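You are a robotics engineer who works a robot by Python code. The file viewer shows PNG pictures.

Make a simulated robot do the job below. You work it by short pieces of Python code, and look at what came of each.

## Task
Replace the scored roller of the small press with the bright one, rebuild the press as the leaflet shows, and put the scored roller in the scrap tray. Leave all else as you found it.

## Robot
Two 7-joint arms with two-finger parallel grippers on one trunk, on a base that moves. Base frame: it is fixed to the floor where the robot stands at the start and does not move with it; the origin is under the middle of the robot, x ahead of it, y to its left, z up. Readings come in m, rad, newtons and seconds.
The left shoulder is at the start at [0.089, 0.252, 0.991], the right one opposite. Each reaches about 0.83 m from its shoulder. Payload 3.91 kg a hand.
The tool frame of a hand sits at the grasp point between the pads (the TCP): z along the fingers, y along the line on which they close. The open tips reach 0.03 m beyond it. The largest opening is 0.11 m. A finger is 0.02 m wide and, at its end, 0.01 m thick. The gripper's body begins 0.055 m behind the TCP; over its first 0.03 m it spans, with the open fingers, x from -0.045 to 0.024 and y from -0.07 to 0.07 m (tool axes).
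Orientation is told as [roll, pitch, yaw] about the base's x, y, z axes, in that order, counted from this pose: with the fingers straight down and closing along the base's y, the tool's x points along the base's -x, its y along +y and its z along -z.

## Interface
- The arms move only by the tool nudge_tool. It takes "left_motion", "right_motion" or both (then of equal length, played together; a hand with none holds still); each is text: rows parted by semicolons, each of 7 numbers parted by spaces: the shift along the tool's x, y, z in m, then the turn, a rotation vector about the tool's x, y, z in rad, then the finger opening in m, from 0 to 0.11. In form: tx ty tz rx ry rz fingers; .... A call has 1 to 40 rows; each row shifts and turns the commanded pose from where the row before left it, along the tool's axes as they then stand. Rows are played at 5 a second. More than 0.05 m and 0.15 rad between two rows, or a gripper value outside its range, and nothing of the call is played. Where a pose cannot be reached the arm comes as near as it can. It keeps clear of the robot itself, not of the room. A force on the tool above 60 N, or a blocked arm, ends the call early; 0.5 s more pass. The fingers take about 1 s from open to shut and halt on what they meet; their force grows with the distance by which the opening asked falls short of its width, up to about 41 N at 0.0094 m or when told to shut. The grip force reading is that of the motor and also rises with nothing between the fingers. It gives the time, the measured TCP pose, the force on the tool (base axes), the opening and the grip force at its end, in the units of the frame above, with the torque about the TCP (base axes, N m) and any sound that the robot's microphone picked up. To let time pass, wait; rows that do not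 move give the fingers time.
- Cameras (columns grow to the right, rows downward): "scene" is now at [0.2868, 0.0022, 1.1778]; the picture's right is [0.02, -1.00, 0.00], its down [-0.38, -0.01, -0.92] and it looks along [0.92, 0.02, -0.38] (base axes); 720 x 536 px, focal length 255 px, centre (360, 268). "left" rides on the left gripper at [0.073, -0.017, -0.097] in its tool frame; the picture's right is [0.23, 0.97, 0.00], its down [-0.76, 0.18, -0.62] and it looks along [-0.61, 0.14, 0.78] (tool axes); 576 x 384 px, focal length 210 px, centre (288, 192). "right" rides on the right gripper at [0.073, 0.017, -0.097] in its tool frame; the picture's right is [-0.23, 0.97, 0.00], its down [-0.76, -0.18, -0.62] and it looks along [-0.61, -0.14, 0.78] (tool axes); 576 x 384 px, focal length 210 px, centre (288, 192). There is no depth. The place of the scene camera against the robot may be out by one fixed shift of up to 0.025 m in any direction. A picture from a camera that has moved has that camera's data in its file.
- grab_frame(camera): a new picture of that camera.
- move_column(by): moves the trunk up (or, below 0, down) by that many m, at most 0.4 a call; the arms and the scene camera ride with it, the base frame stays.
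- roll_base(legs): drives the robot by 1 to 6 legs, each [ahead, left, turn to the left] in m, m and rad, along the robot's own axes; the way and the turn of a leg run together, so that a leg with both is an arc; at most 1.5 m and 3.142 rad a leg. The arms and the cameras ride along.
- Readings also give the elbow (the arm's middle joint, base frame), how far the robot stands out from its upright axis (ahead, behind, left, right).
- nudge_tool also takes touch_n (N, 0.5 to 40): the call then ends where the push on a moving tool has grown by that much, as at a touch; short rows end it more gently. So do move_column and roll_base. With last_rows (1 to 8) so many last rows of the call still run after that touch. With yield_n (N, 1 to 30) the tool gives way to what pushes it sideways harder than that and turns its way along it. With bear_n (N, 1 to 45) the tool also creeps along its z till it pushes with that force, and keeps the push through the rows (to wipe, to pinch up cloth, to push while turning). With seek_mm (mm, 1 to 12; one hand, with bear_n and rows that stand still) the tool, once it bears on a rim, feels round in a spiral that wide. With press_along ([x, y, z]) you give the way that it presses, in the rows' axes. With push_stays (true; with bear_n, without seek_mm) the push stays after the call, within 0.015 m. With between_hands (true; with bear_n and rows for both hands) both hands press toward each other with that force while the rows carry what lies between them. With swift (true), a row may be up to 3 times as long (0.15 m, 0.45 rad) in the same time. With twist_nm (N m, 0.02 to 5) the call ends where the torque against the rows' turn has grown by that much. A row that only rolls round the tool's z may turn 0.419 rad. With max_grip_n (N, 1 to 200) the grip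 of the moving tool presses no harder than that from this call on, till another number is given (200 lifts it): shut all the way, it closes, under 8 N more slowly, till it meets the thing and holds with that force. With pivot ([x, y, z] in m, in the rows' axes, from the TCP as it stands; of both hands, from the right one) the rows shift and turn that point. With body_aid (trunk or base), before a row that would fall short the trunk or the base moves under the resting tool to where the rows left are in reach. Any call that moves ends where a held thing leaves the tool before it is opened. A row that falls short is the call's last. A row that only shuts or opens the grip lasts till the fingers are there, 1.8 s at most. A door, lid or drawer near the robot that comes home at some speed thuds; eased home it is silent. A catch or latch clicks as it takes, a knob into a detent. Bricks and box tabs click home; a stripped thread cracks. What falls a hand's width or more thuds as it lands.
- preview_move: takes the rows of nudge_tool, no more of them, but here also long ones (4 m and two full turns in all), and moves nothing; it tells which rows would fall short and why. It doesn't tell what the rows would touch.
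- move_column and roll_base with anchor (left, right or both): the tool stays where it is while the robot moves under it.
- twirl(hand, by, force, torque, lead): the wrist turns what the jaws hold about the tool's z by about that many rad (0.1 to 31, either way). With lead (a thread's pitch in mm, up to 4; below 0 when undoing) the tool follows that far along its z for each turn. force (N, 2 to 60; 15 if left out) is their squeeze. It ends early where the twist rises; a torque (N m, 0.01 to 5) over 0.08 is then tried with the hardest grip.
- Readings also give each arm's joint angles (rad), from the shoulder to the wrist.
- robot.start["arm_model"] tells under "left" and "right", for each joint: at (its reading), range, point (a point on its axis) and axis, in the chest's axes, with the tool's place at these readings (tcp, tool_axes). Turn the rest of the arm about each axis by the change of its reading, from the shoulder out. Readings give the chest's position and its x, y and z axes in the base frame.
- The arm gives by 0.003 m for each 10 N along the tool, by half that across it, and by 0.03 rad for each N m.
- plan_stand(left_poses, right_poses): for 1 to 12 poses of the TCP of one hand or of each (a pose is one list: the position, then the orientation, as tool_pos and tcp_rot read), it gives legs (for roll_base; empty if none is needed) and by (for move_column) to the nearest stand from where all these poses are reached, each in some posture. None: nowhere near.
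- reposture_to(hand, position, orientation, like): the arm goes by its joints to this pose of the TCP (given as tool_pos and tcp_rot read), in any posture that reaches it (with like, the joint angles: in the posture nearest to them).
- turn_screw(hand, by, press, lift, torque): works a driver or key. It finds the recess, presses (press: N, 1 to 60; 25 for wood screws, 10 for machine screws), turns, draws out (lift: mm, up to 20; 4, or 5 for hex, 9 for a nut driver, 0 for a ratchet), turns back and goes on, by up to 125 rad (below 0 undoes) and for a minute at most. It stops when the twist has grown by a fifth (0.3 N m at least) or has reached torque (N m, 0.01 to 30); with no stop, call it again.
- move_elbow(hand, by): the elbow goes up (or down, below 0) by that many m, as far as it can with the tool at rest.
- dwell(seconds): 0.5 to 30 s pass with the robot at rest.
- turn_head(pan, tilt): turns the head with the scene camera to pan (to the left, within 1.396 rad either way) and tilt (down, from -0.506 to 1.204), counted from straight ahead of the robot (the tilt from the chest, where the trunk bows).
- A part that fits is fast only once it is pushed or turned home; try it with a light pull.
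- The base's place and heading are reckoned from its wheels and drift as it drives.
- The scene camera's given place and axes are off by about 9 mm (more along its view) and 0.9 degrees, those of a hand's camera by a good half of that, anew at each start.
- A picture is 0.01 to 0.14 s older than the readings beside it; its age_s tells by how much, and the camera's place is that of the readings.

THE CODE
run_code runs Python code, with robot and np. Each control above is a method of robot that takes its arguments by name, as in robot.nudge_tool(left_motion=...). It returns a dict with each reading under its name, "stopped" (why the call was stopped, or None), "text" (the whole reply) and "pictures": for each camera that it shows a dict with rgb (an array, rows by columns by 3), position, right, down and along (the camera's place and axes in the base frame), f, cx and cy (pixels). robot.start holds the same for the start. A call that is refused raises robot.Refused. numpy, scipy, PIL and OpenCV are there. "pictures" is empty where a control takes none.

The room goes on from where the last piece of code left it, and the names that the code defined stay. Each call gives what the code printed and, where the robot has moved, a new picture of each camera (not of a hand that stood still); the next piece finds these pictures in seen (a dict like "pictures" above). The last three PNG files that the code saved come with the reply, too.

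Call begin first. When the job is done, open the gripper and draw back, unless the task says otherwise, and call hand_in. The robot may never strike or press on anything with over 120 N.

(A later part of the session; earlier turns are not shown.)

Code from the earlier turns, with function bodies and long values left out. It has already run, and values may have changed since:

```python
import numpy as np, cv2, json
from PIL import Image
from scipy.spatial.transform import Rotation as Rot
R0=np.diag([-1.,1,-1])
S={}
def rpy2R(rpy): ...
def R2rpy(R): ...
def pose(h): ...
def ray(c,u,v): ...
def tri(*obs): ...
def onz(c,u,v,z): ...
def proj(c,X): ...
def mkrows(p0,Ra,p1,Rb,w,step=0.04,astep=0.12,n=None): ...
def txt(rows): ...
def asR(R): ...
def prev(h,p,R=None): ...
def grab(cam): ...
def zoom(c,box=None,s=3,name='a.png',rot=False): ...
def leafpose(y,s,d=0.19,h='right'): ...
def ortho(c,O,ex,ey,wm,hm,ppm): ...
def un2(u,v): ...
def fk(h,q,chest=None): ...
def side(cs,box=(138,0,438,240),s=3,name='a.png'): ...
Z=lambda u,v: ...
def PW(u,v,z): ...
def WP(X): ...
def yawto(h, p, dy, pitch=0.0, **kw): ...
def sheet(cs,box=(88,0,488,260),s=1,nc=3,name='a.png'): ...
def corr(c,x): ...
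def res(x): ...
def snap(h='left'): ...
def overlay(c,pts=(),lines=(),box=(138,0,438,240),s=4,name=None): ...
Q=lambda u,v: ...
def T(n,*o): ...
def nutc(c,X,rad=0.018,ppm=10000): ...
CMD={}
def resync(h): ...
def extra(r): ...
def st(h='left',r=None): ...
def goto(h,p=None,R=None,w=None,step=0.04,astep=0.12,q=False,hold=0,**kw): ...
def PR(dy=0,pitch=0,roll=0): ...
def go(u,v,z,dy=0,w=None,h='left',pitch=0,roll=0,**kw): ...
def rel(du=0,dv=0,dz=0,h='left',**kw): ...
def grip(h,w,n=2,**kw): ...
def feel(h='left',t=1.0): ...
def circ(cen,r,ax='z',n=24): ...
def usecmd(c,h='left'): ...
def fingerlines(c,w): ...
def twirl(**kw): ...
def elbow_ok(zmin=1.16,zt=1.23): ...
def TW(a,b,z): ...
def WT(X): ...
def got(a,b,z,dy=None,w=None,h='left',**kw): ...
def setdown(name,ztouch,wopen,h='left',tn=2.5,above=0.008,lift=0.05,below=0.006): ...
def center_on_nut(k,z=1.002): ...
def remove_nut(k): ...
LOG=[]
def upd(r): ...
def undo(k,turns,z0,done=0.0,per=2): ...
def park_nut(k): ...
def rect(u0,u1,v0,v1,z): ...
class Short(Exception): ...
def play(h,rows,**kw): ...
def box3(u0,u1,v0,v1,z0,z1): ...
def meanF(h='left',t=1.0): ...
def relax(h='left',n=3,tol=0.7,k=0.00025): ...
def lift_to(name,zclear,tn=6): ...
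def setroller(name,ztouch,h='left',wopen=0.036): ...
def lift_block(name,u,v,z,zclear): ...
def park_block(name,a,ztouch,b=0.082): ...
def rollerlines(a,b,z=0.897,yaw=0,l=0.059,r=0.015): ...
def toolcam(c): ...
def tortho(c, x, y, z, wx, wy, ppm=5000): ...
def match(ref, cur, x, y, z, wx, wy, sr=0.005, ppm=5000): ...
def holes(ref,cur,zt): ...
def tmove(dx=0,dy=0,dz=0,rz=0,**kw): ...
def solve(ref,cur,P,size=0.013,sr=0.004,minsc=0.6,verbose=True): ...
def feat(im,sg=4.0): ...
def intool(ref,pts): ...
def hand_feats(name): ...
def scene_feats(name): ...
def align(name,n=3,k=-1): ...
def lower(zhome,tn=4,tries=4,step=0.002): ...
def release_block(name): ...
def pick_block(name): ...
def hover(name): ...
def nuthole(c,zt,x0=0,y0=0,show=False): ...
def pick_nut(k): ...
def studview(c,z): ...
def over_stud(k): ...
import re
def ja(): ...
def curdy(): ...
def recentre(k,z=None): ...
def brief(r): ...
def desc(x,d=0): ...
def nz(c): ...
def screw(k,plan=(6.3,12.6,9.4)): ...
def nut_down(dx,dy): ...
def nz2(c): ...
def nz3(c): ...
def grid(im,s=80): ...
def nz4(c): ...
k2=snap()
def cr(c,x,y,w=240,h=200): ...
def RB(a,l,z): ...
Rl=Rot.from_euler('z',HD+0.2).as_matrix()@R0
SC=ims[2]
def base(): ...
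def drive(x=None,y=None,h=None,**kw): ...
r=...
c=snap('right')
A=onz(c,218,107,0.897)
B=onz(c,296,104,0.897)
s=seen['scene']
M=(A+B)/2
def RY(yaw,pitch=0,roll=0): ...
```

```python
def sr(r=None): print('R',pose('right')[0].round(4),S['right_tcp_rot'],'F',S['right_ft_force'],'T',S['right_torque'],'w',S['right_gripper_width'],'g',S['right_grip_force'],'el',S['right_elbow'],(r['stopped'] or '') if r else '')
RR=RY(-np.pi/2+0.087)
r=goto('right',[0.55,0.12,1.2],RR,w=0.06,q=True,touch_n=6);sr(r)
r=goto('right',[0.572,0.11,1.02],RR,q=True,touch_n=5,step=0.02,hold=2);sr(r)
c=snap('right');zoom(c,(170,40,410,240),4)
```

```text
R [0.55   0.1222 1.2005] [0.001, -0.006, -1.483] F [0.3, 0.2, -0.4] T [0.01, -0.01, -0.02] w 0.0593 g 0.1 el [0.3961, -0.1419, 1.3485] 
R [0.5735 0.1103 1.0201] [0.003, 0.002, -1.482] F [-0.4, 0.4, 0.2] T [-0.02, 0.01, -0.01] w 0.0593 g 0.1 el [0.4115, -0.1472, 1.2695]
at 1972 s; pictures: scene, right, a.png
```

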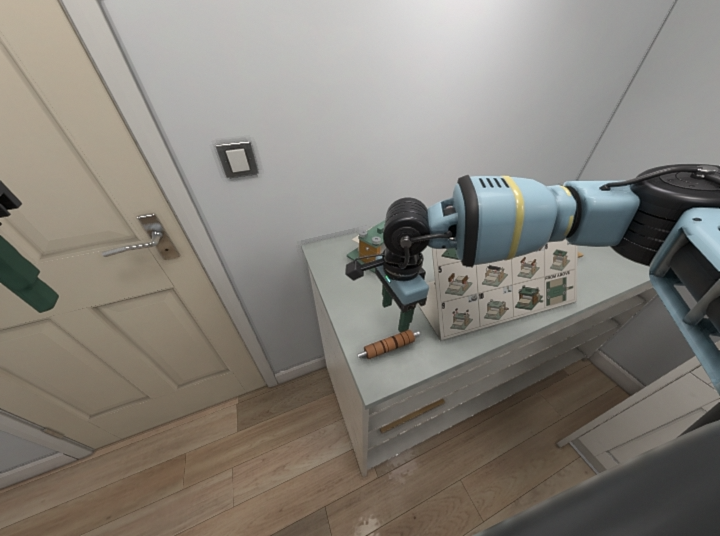

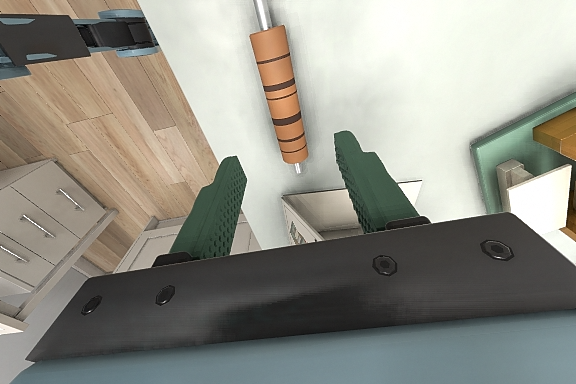

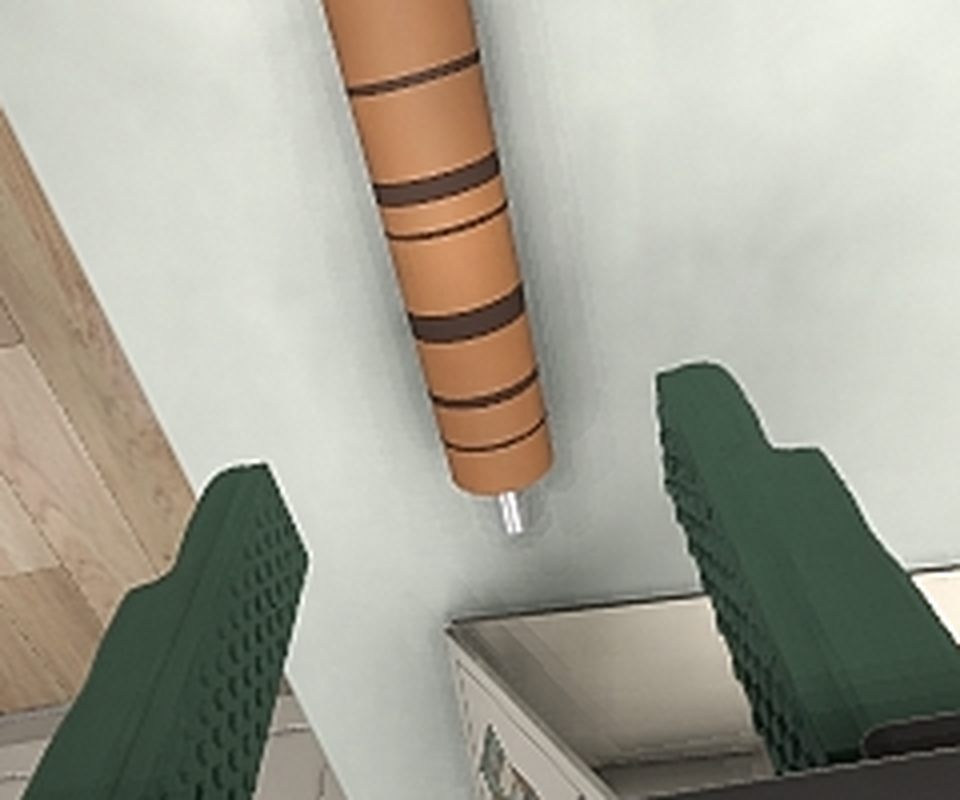

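```python
e1=(onz(c,249.5,36,0.897)+onz(c,285.5,26,0.897))/2;e2=(onz(c,283,160,0.897)+onz(c,308,155,0.897))/2
print(e1,e2,np.linalg.norm(e1-e2),np.linalg.norm(onz(c,249.5,36,0.897)-onz(c,285.5,26,0.897)));M=(e1+e2)/2;ya=np.arctan2(*(e1-e2)[1::-1])-np.pi/2;print(M,ya)
RR=RY(-np.pi/2+np.clip(ya,0.04,0.13))
r=goto('right',[M[0],M[1],0.95],RR,q=True,touch_n=4,step=0.01,hold=2);sr(r)
c=snap('right')
Image.fromarray(cv2.resize(ortho(c,[M[0],M[1],0.897],RR[:,1],RR[:,0],0.1,0.2,4000),(400,800))).save('a.png')
```

```text
[0.5672 0.1823 0.897 ] [0.5762 0.0603 0.897 ] 0.12229443072211145 0.031233266370263735
[0.5717 0.1213 0.897 ] 0.07366307040650821
R [0.5697 0.1227 0.9481] [0.002, 0.001, -1.492] F [0.3, 0.5, 0.3] T [-0.04, 0.0, -0.01] w 0.0593 g 0.0 el [0.4233, -0.1323, 1.2351]
at 1976 s; pictures: scene, right, a.png
```

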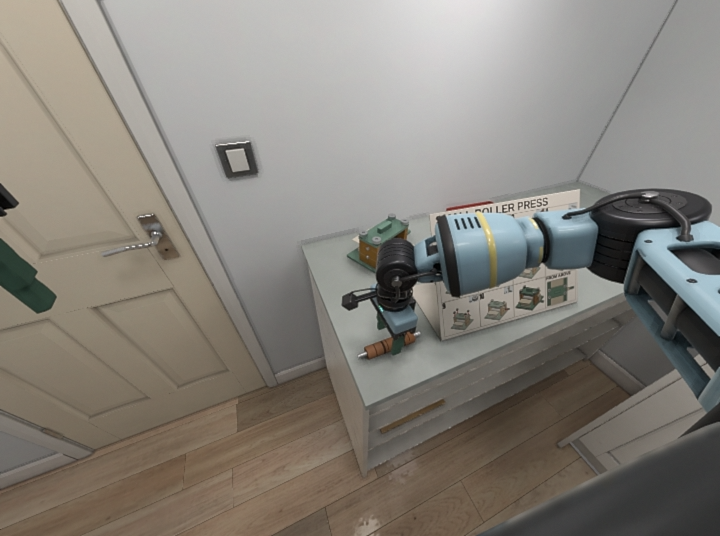

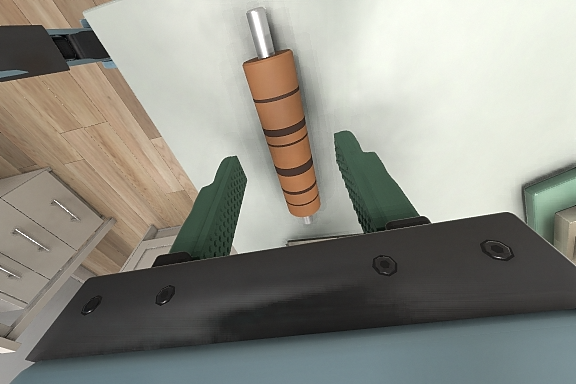

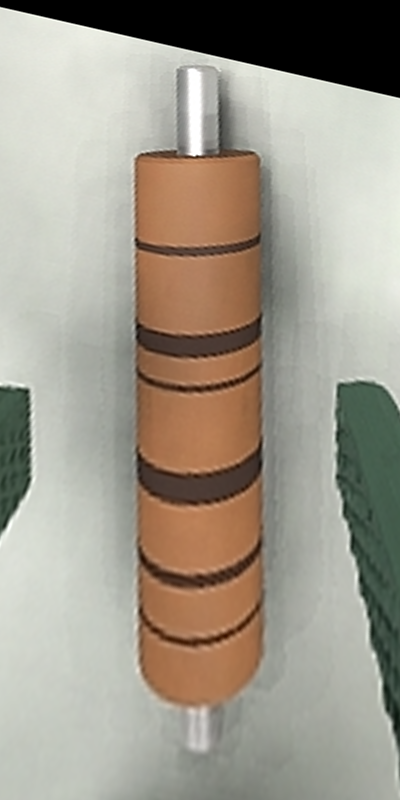

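```python
r=goto('right',[M[0]-0.001,M[1],0.9165],RR,w=0.05,q=True,touch_n=4,step=0.004,hold=2);sr(r)
r=play('right',[[0,0,0,0,0,0,0.0]]*5,max_grip_n=200);sr(r)
r=goto('right',CMD['right'][0]+[0,0,0.025],q=True,step=0.005,hold=3);sr(r)
RH0=snap('right')
```

```text
R [0.5701 0.12   0.9174] [-0.001, 0.002, -1.5] F [0.7, 0.5, -0.6] T [0.0, -0.02, 0.0] w 0.0505 g 0.1 el [0.4259, -0.1272, 1.2181] 
R [0.5703 0.12   0.9175] [0.001, 0.002, -1.5] F [0.7, -0.2, -0.1] T [-0.01, 0.01, 0.01] w 0.0292 g 41.1 el [0.4259, -0.1272, 1.2181] 
R [0.5712 0.1227 0.942 ] [-0.001, 0.004, -1.5] F [-0.5, 0.2, -7.7] T [0.05, -0.02, -0.01] w 0.0292 g 41.1 el [0.4222, -0.132, 1.2317]
at 1983 s; pictures: scene, right
```

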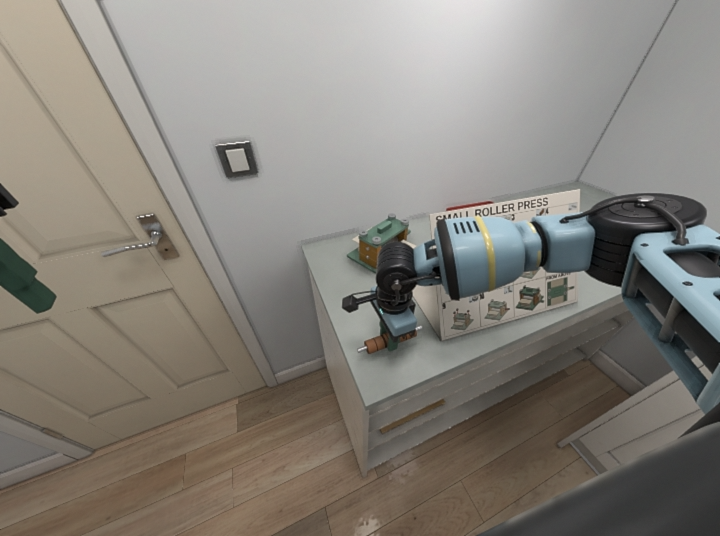

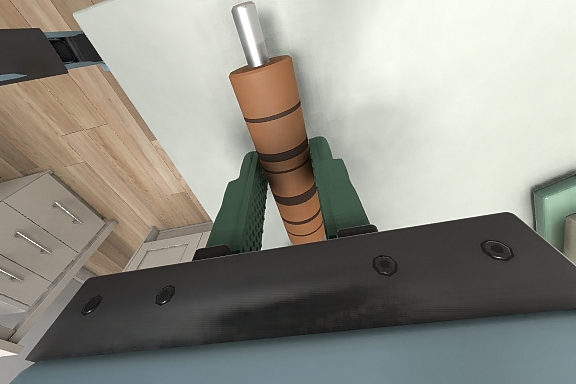

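```python
r=goto('right',[0.55,0.13,1.10],q=True,step=0.015);sr(r)
r=goto('right',[0.52,0.15,1.27],q=True,step=0.015);sr(r)
print(ja())
prev('left',RB(0.38,0.25,1.22),RY(-1.4))
goto('left',RB(0.38,0.3,1.24),RY(-1.4),touch_n=6)
goto('left',RB(0.38,0.3,1.24),RY(-2.6),touch_n=6)
FT=snap('left');print(ja())
zoom(FT,None,2)
```

```text
R [0.5502 0.1298 1.0993] [-0.001, 0.004, -1.5] F [-0.6, -0.1, -6.2] T [0.03, -0.01, 0.02] w 0.0292 g 41.0 el [0.4061, -0.142, 1.3045] 
R [0.5189 0.1506 1.2713] [-0.001, 0.004, -1.5] F [-1.0, 0.2, -7.4] T [0.04, -0.04, 0.02] w 0.0292 g 40.7 el [0.3946, -0.1197, 1.3885] 
[-0.335  2.414  0.925  1.976  2.304 -1.466  1.155]
every row is in reach
l uvz [-0.7171 -0.014   1.2397] rpy [-0.002  0.001 -0.355] F [-0.3 -0.4 -0.5] T [-0.01 -0.01 -0.03] w 0.0405 g 0.0 el [0.3172, 0.8361, 1.3947] 
l uvz [-0.7187 -0.0172  1.2407] rpy [ 0.003  0.003 -1.566] F [ 0.4  0.8 -0.1] T [0.03 0.01 0.02] w 0.0405 g 0.1 el [0.3259, 0.8414, 1.3763] 
[-0.661  2.121  1.213  1.941  2.016 -1.7   -1.707]
at 1996 s; pictures: scene, right, left, a.png
```

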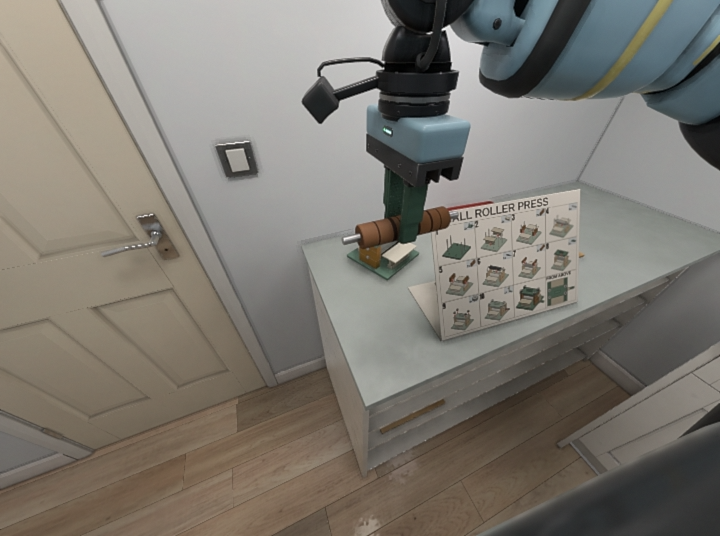

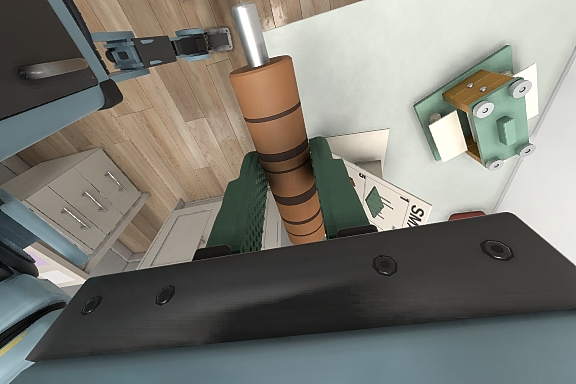

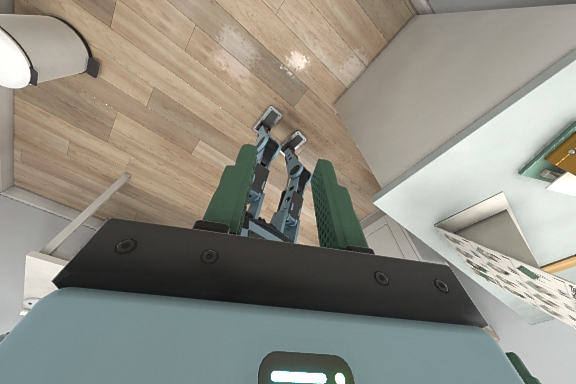

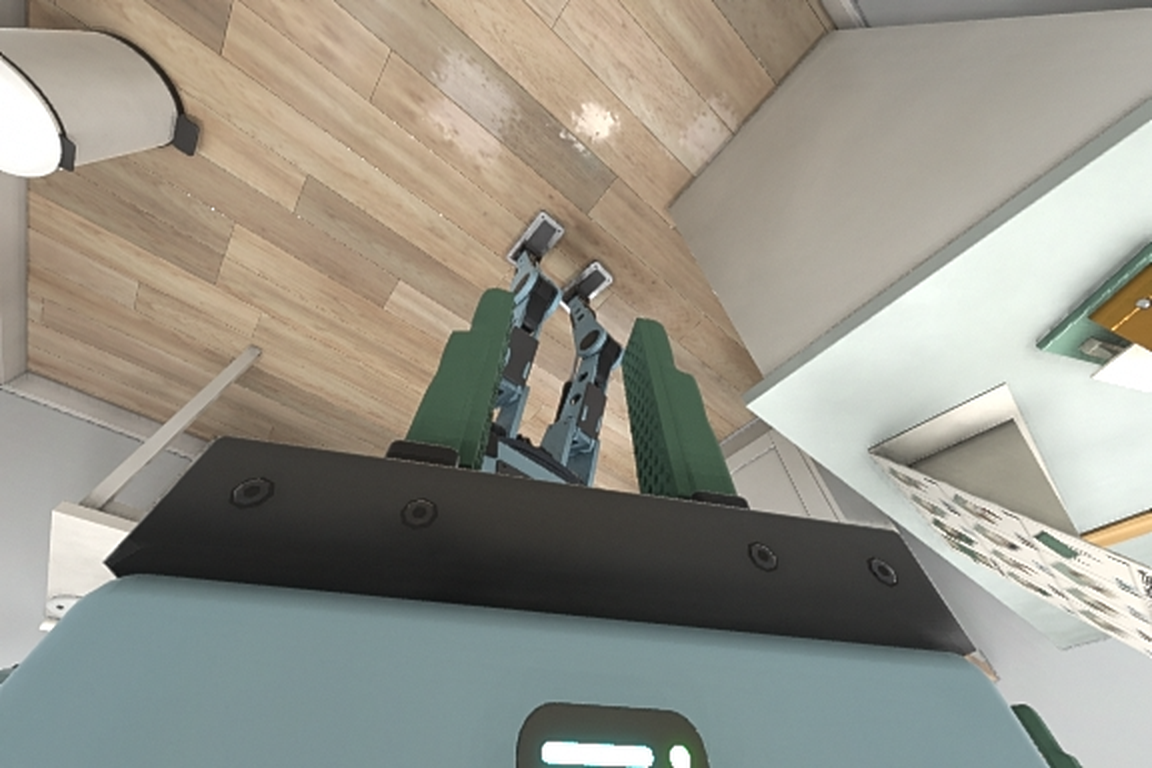

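```python
goto('left',RB(0.38,0.3,1.26),RY(-1.3),touch_n=6,q=True)
goto('left',RB(0.33,0.26,1.27),RY(0.1),touch_n=6,q=True)
upd(robot.turn_head(pan=0,tilt=0.6))
r=drive(0.17,-0.05)
sr()
if not r['stopped']: r=drive(0.19,-0.36)
sr();print([l for l in LOG[-1].split('\n') if 'stands' in l or 'trunk' in l or 'chest p' in l])
```

```text
[0.1643, -0.0517, -0.025] ['clock: 2007.6', 'stops so far: 2, the hardest at 73 N']
R [ 0.5355 -0.2278  1.2703] [0.001, 0.003, -1.506] F [0.0, -0.4, -7.3] T [0.06, 0.0, 0.03] w 0.0292 g 41.3 el [0.4065, -0.5004, 1.3887] 
[0.1929, -0.3528, -0.035] ['clock: 2011.2', 'stops so far: 2, the hardest at 73 N']
R [ 0.5618 -0.5331  1.2714] [0.001, 0.004, -1.512] F [0.2, -0.4, -7.3] T [0.06, 0.0, -0.04] w 0.0292 g 40.8 el [0.4308, -0.8044, 1.3918] 
['trunk travel left (down, up): [-0.506, 0.009]', 'stands out: [0.432, 0.28, 0.574, 0.504]', 'chest position: [0.1841, -0.3567, 1.2573]']
at 2011 s; pictures: scene, right, left
```

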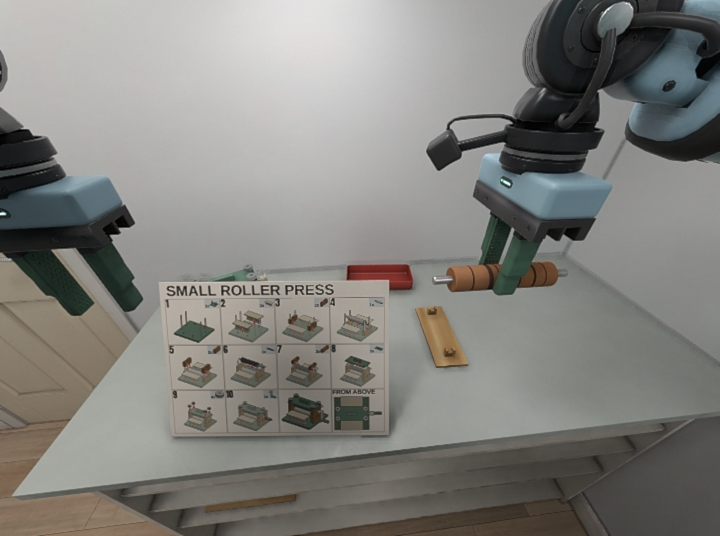

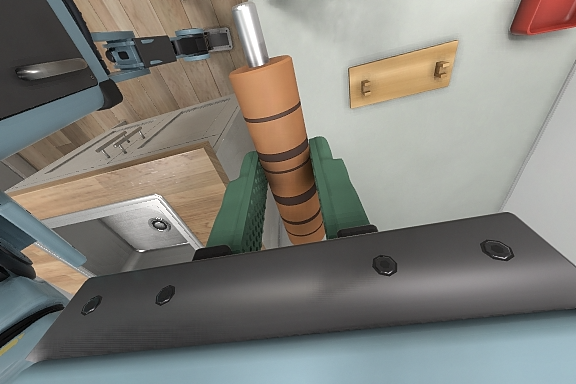

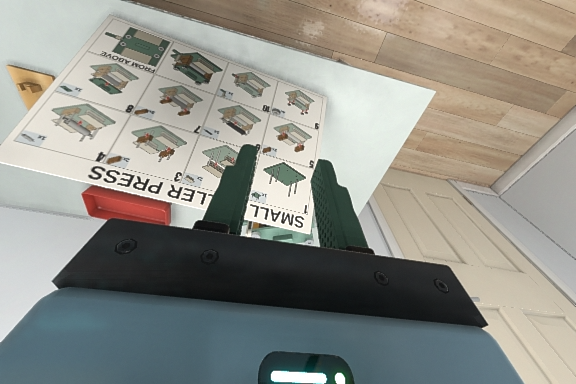

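```python
s=grab('scene');cl=snap('left');cr_=snap('right')
print('leaf TR',tri((s,389,280),(cl,0,163)),'TL',tri((s,159,282),(cl,310,232)))
print('leaf BR',onz(s,389,436,0.884),onz(cl,110,14,0.884))
print('edge',onz(s,12,496,0.882),onz(s,400,452,0.882),onz(s,719,414,0.882),onz(cl,436,91,0.882))
print('counter',onz(cr_,208,141,0.9),onz(cr_,10,189,0.9))
print('tray',[onz(s,*p,0.917).round(3) for p in[(347,265),(409,264),(413,278),(346,279)]])
Image.fromarray(cv2.resize(cl['rgb'][5:240,0:340],(1530,1058),interpolation=cv2.INTER_CUBIC)[::-1,::-1]).save('a.png')
print(robot.plan_stand(right_poses=[[1.035,-0.453,0.92,0,0,-1.571],[1.035,-0.453,1.05,0,0,-1.571]])['text'])
```

```text
leaf TR (array([ 0.6992, -0.4223,  1.1487]), [0.005136915372332267, 0.005136915372332116]) TL (array([ 0.7009, -0.0091,  1.1502]), [0.00657426323807008, 0.006574263238069826])
leaf BR [ 0.5563 -0.4225  0.884 ] [ 0.5405 -0.4269  0.884 ]
edge [0.4846 0.2129 0.882 ] [ 0.5298 -0.44    0.882 ] [ 0.5797 -1.1135  0.882 ] [0.4638 0.2164 0.882 ]
counter [ 0.3492 -0.6388  0.9   ] [-0.2584 -0.6805  0.9   ]
tray [array([ 1.106, -0.334,  0.917]), array([ 1.107, -0.56 ,  0.917]), array([ 1.021, -0.558,  0.917]), array([ 1.022, -0.332,  0.917])]
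legs: [[0.0, 0.0, 1.047]]
by: -0.1
at 2012 s; pictures: scene, a.png
```

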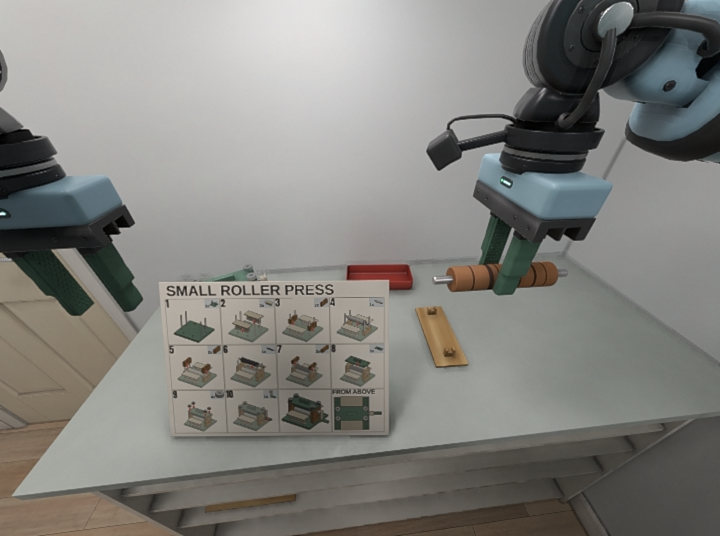

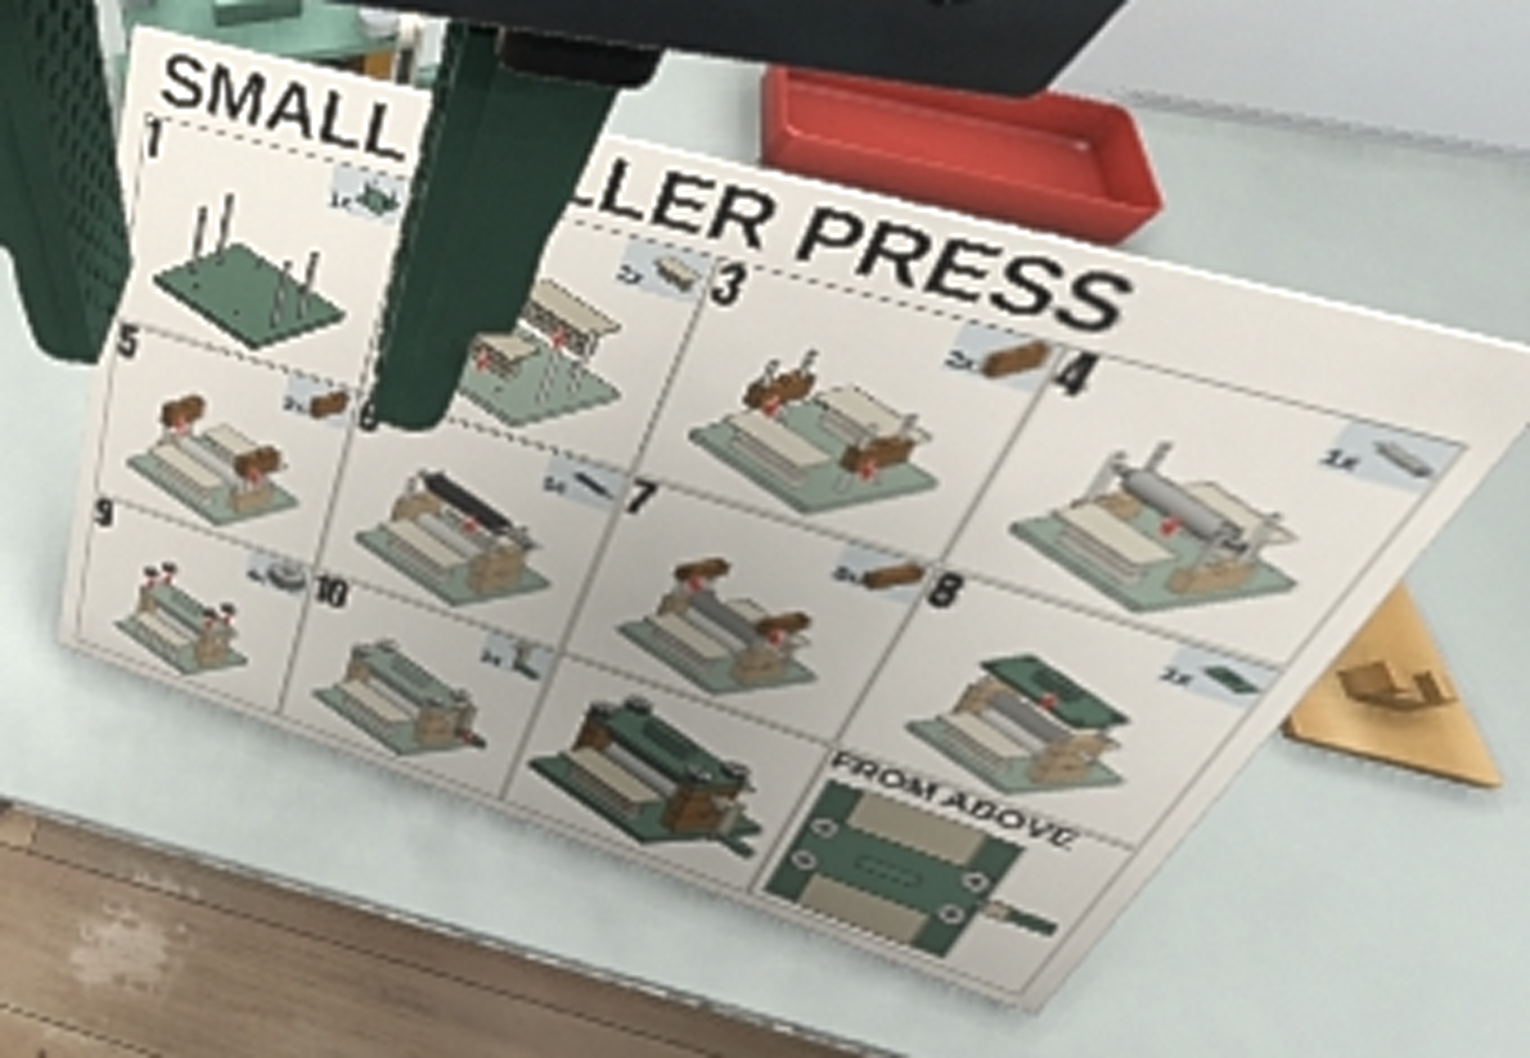

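```python
print(tri((SC,368,244),(cr_,208,141)),tri((SC,369,238),(cr_,208,141)))
r=drive(h=1.0);sr()
upd(robot.turn_head(pan=-1.0,tilt=0.55))
print([l for l in LOG[-1].split('\n') if 'stands' in l or 'trunk' in l or 'chest p' in l])
```

```text
(array([ 0.3538, -0.6369,  0.8999]), [0.004352402161884077, 0.004352402161883972]) (array([ 0.3574, -0.6305,  0.9267]), [0.004325648824068327, 0.0043256488240682525])
[0.1927, -0.3551, 1.015] ['clock: 2015.4', 'stops so far: 2, the hardest at 73 N']
R [ 0.5328 -0.1281  1.2702] [0.001, 0.003, -0.474] F [0.2, 0.0, -7.0] T [-0.02, 0.07, 0.0] w 0.0292 g 41.4 el [0.6972, -0.3784, 1.392] 
['trunk travel left (down, up): [-0.506, 0.009]', 'stands out: [0.431, 0.28, 0.574, 0.503]', 'chest position: [0.1869, -0.3643, 1.2558]']
at 2017 s; pictures: scene, right, left
```

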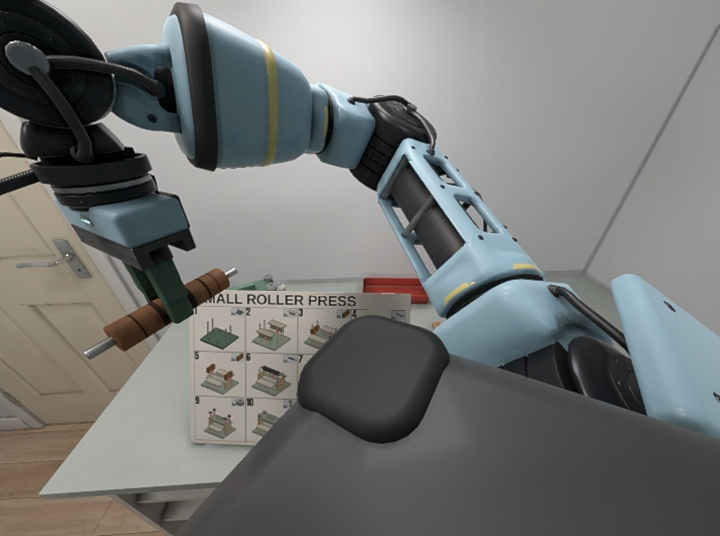

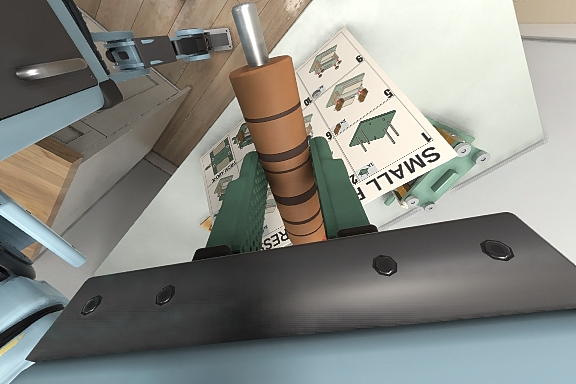

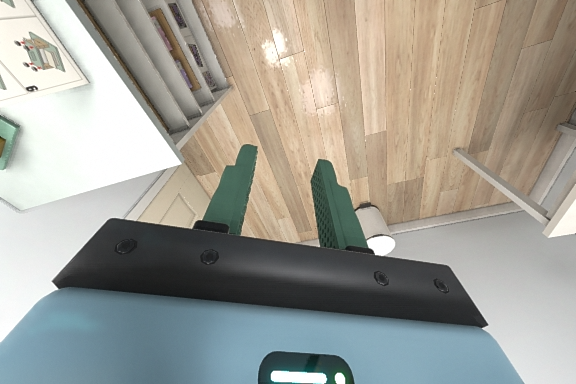

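```python
r=drive(0.235,-0.357);sr()
RT=RY(-np.pi/2)
p0,Ra=pose('right')
pts_=[([0.8,-0.3,1.27],RY(-1.0)),([1.0,-0.45,1.22],RT),([1.035,-0.453,1.1],RT),([1.035,-0.453,0.92],RT)]
rows=[];p,R=p0,Ra
for q_,R_ in pts_:
    rows+=mkrows(p,R,np.array(q_),R_,0.0);p,R=np.array(q_),R_
print(len(rows),robot.preview_move(right_motion=txt(rows))['text'])
```

```text
[0.2362, -0.3602, 1.016] ['clock: 2018.7', 'stops so far: 2, the hardest at 73 N']
R [ 0.5738 -0.1299  1.2714] [0.001, 0.001, -0.472] F [-0.1, -0.5, -7.7] T [0.0, 0.02, -0.05] w 0.0292 g 40.6 el [0.7423, -0.3814, 1.3882] 
24 every row is in reach
at 2019 s; pictures: scene, right, left
```

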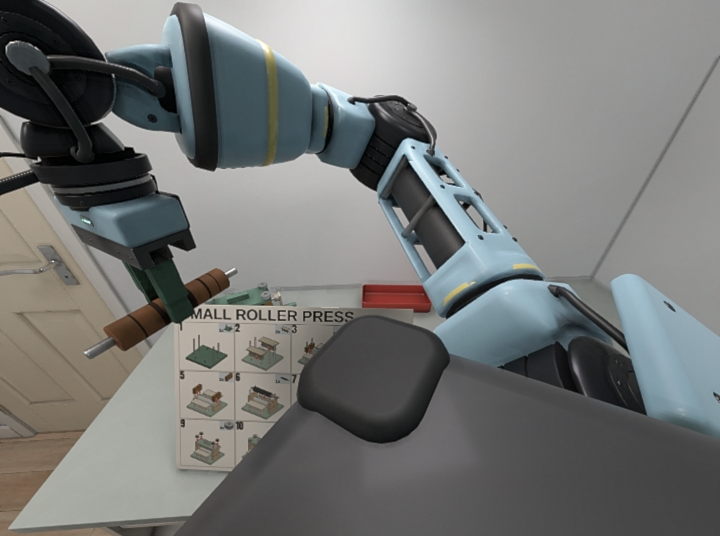

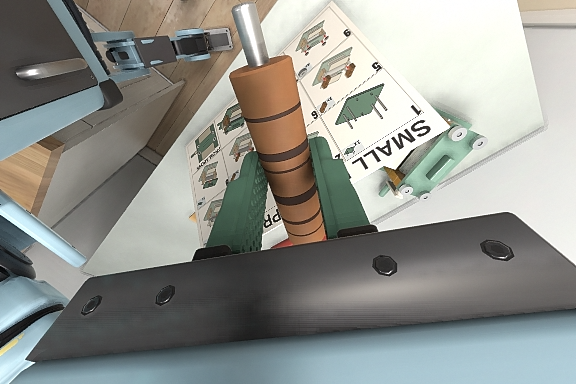

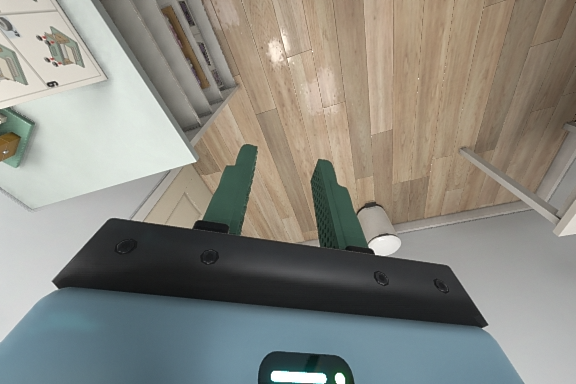

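```python
def clear():
    _,_,P,_=fk('right',S['right_joint angles'])
    chain=[P[1],P[3],P[5],P[6],pose('right')[0]];E=np.linspace([0.70,-0.01,1.153],[0.70,-0.425,1.153],43)
    d=[round(float(np.linalg.norm(np.linspace(a,b,30)[:,None]-E[None],axis=2).min()),3) for a,b in zip(chain[:-1],chain[1:])]
    print('   links to leaflet top',d,'shoulder',P[1].round(3),'wrist',P[5].round(3));return min(d)
clear()
r=goto('right',[0.8,-0.3,1.275],RY(-1.0),q=True,step=0.02,astep=0.06);sr(r);clear()
r=goto('right',[0.97,-0.44,1.23],RT,q=True,step=0.02,astep=0.06,hold=2);sr(r);clear()
T0=snap('right')
```

```text
links to leaflet top [0.197, 0.241, 0.284, 0.173] shoulder [ 0.452 -0.484  1.253] wrist [ 0.573 -0.131  1.462]
R [ 0.7993 -0.3016  1.2748] [0.002, 0.003, -1.001] F [-0.2, 0.6, -7.2] T [-0.01, 0.04, -0.01] w 0.0292 g 40.8 el [0.7652, -0.5748, 1.3252] 
   links to leaflet top [0.191, 0.232, 0.276, 0.157] shoulder [ 0.454 -0.484  1.254] wrist [ 0.8   -0.301  1.465]
R [ 0.9685 -0.4398  1.2291] [-0.001, 0.003, -1.571] F [0.7, -0.2, -6.1] T [0.01, 0.01, -0.01] w 0.0292 g 41.2 el [0.7578, -0.6254, 1.2931] 
   links to leaflet top [0.201, 0.247, 0.343, 0.279] shoulder [ 0.453 -0.486  1.257] wrist [ 0.969 -0.441  1.419]
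at 2026 s; pictures: scene, right
```

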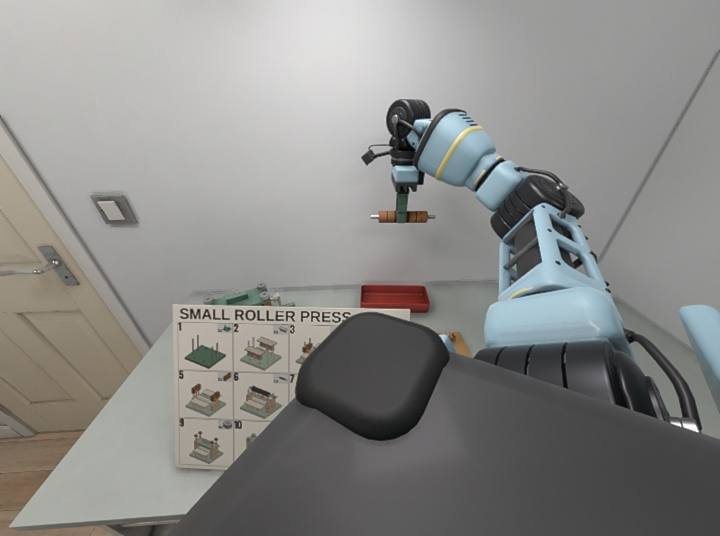

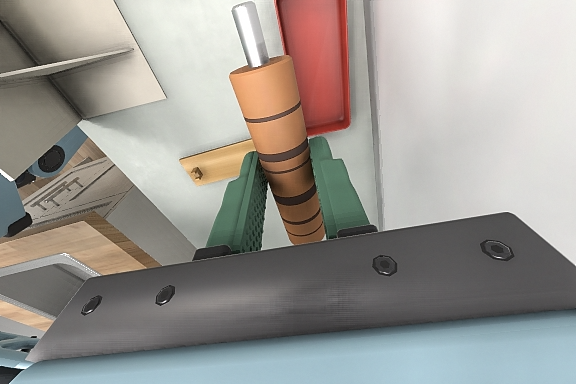

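```python
print('wall foot',onz(T0,372,10,0.882).round(3),onz(T0,381,220,0.882).round(3))
print('tray',onz(T0,351,127,0.917).round(3),onz(T0,346,0,0.917).round(3),onz(T0,276,0,0.917).round(3))
r=goto('right',[1.0,-0.45,1.12],RT,q=True,step=0.015,touch_n=6,hold=1);sr(r);clear()
r=goto('right',[1.0,-0.45,1.03],RT,q=True,step=0.015,touch_n=6,hold=2);sr(r);clear()
T1=snap('right')
def tv(c):
    im=ortho(c,[1.04,-0.45,0.917],[1,0,0],[0,1,0],0.24,0.32,2500).copy()
    for k in range(0,im.shape[1],50): im[::3,k]=(0,0,255)
    for k in range(0,im.shape[0],50): im[k,::3]=(0,0,255)
    return im
Image.fromarray(np.hstack([tv(T0),tv(T1)])).save('a.png')
```

```text
wall foot [ 1.12  -0.38   0.882] [ 1.152 -0.879  0.882]
tray [ 1.071 -0.551  0.917] [ 1.073 -0.359  0.917] [ 0.975 -0.336  0.917]
R [ 1.0005 -0.4521  1.117 ] [-0.003, 0.005, -1.571] F [-1.3, 0.0, -6.3] T [0.0, 0.0, 0.01] w 0.0292 g 41.1 el [0.754, -0.6336, 1.2641] 
   links to leaflet top [0.196, 0.234, 0.318, 0.302] shoulder [ 0.453 -0.486  1.256] wrist [ 1.001 -0.453  1.308]
R [ 0.999  -0.4509  1.0279] [-0.001, 0.005, -1.571] F [1.2, -0.4, -6.8] T [0.07, 0.01, 0.04] w 0.0292 g 41.3 el [0.7513, -0.6348, 1.2556] 
   links to leaflet top [0.193, 0.219, 0.3, 0.3] shoulder [ 0.453 -0.486  1.257] wrist [ 0.999 -0.452  1.218]
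at 2036 s; pictures: scene, right, a.png
```

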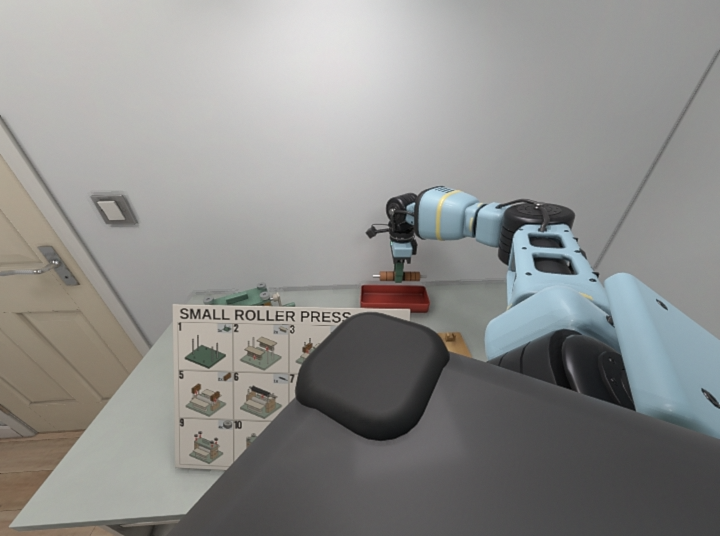

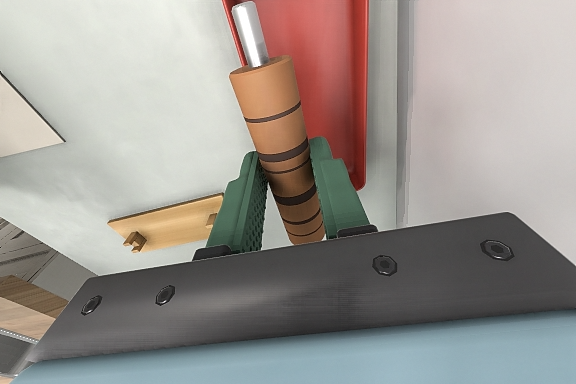

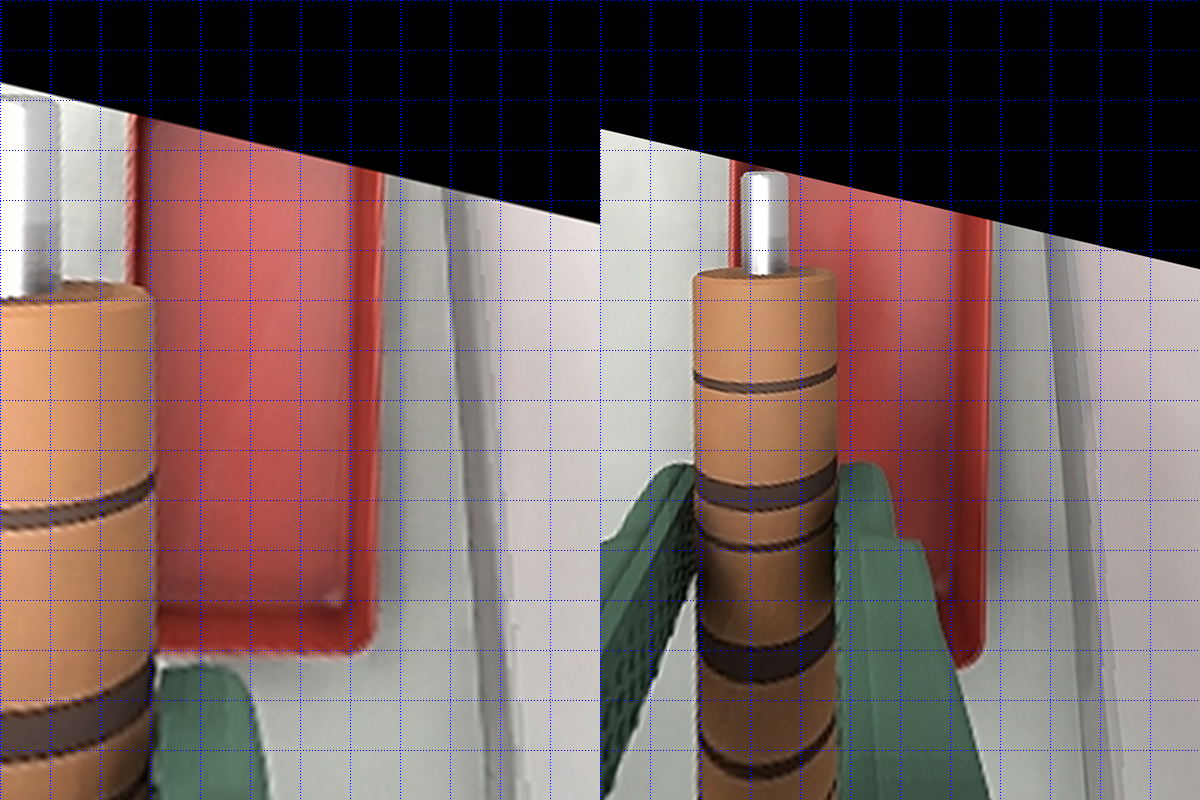

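```python
r=goto('right',[1.022,-0.448,1.0],RY(-np.pi/2-0.01),q=True,step=0.008,touch_n=5,hold=1);sr(r)
r=goto('right',[1.022,-0.448,0.965],q=True,step=0.005,touch_n=4,hold=2);sr(r);clear()
T2=snap('right');s=grab('scene')
Image.fromarray(np.hstack([tv(T2),cv2.resize(s['rgb'][220:320,345:445],(800,800),interpolation=cv2.INTER_CUBIC)])).save('a.png')
```

```text
R [ 1.021  -0.4482  0.997 ] [-0.004, 0.002, -1.58] F [0.0, -0.8, -7.1] T [0.07, -0.01, 0.0] w 0.0292 g 40.9 el [0.7627, -0.6054, 1.26] 
R [ 1.0196 -0.449   0.9621] [-0.004, 0.003, -1.58] F [0.6, 0.1, -6.5] T [0.07, -0.04, 0.01] w 0.0292 g 41.5 el [0.7637, -0.5971, 1.252] 
   links to leaflet top [0.172, 0.201, 0.321, 0.325] shoulder [ 0.451 -0.488  1.256] wrist [ 1.019 -0.451  1.151]
at 2040 s; pictures: scene, right, a.png
```

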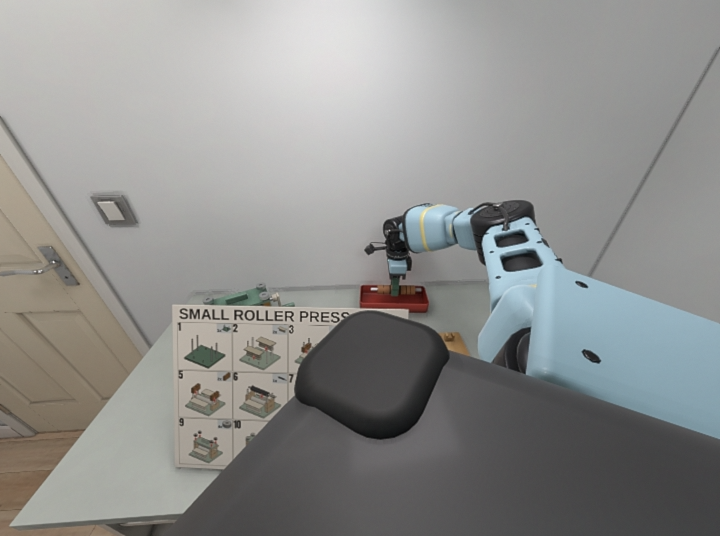

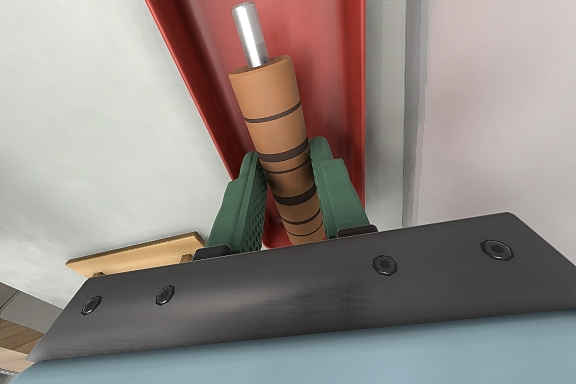

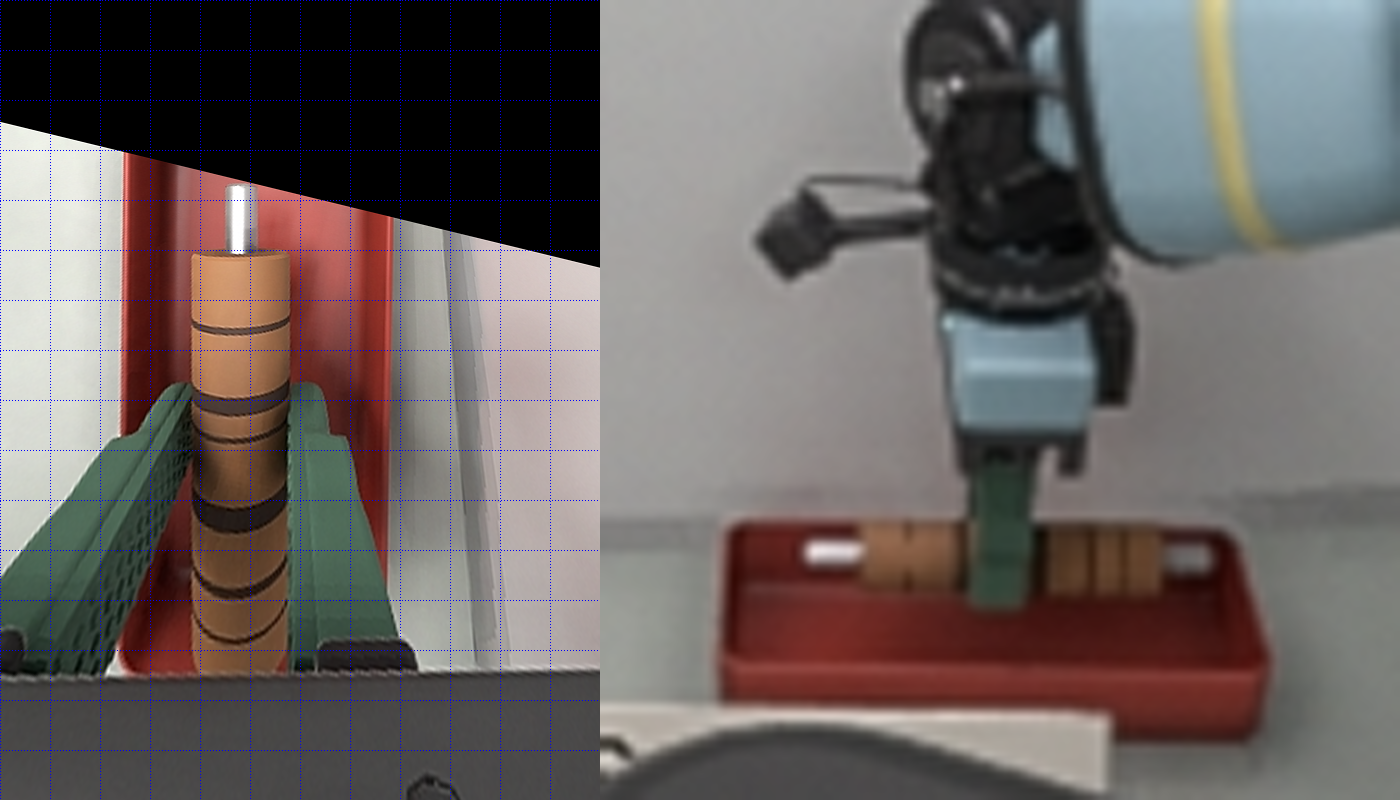

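```python
r=goto('right',[1.022,-0.444,0.93],q=True,step=0.004,touch_n=4,hold=1);sr(r)
if not r['stopped']:
    r=goto('right',[1.022,-0.444,0.913],q=True,step=0.001,touch_n=5);sr(r)
r=upd(robot.dwell(seconds=1.0));sr(r);clear()
```

```text
R [ 1.02   -0.4452  0.9277] [-0.004, 0.002, -1.58] F [0.0, -0.3, -6.8] T [0.04, 0.0, 0.02] w 0.0292 g 41.2 el [0.7703, -0.5785, 1.245] 
r uvz [ 0.4482 -0.1328  0.9204] rpy [-0.004  0.    -0.538] F [-1.2 -0.5 -5.4] T [-0.06 -0.05 -0.01] w 0.0292 g 40.7 el [0.7714, -0.5769, 1.2431] stopped in row 10 (right hand): the force on the tool changed by as much as was asked; the commanded pose now lies on the row's line, as far along as the tool got
R [ 1.0204 -0.4451  0.9204] [-0.004, 0.0, -1.581] F [-1.0, 0.8, -5.4] T [-0.07, 0.03, -0.01] w 0.0292 g 40.7 el [0.7714, -0.5769, 1.2431] stopped in row 10 (right hand): the force on the tool changed by as much as was asked; the commanded pose now lies on the row's line, as far along as the tool got
R [ 1.0205 -0.4451  0.9204] [-0.004, 0.0, -1.581] F [-0.5, 0.6, -5.2] T [-0.06, 0.01, -0.04] w 0.0292 g 40.8 el [0.7714, -0.5769, 1.2431] 
   links to leaflet top [0.157, 0.184, 0.324, 0.336] shoulder [ 0.451 -0.488  1.256] wrist [ 1.021 -0.446  1.11 ]
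at 2046 s; pictures: scene, right
```

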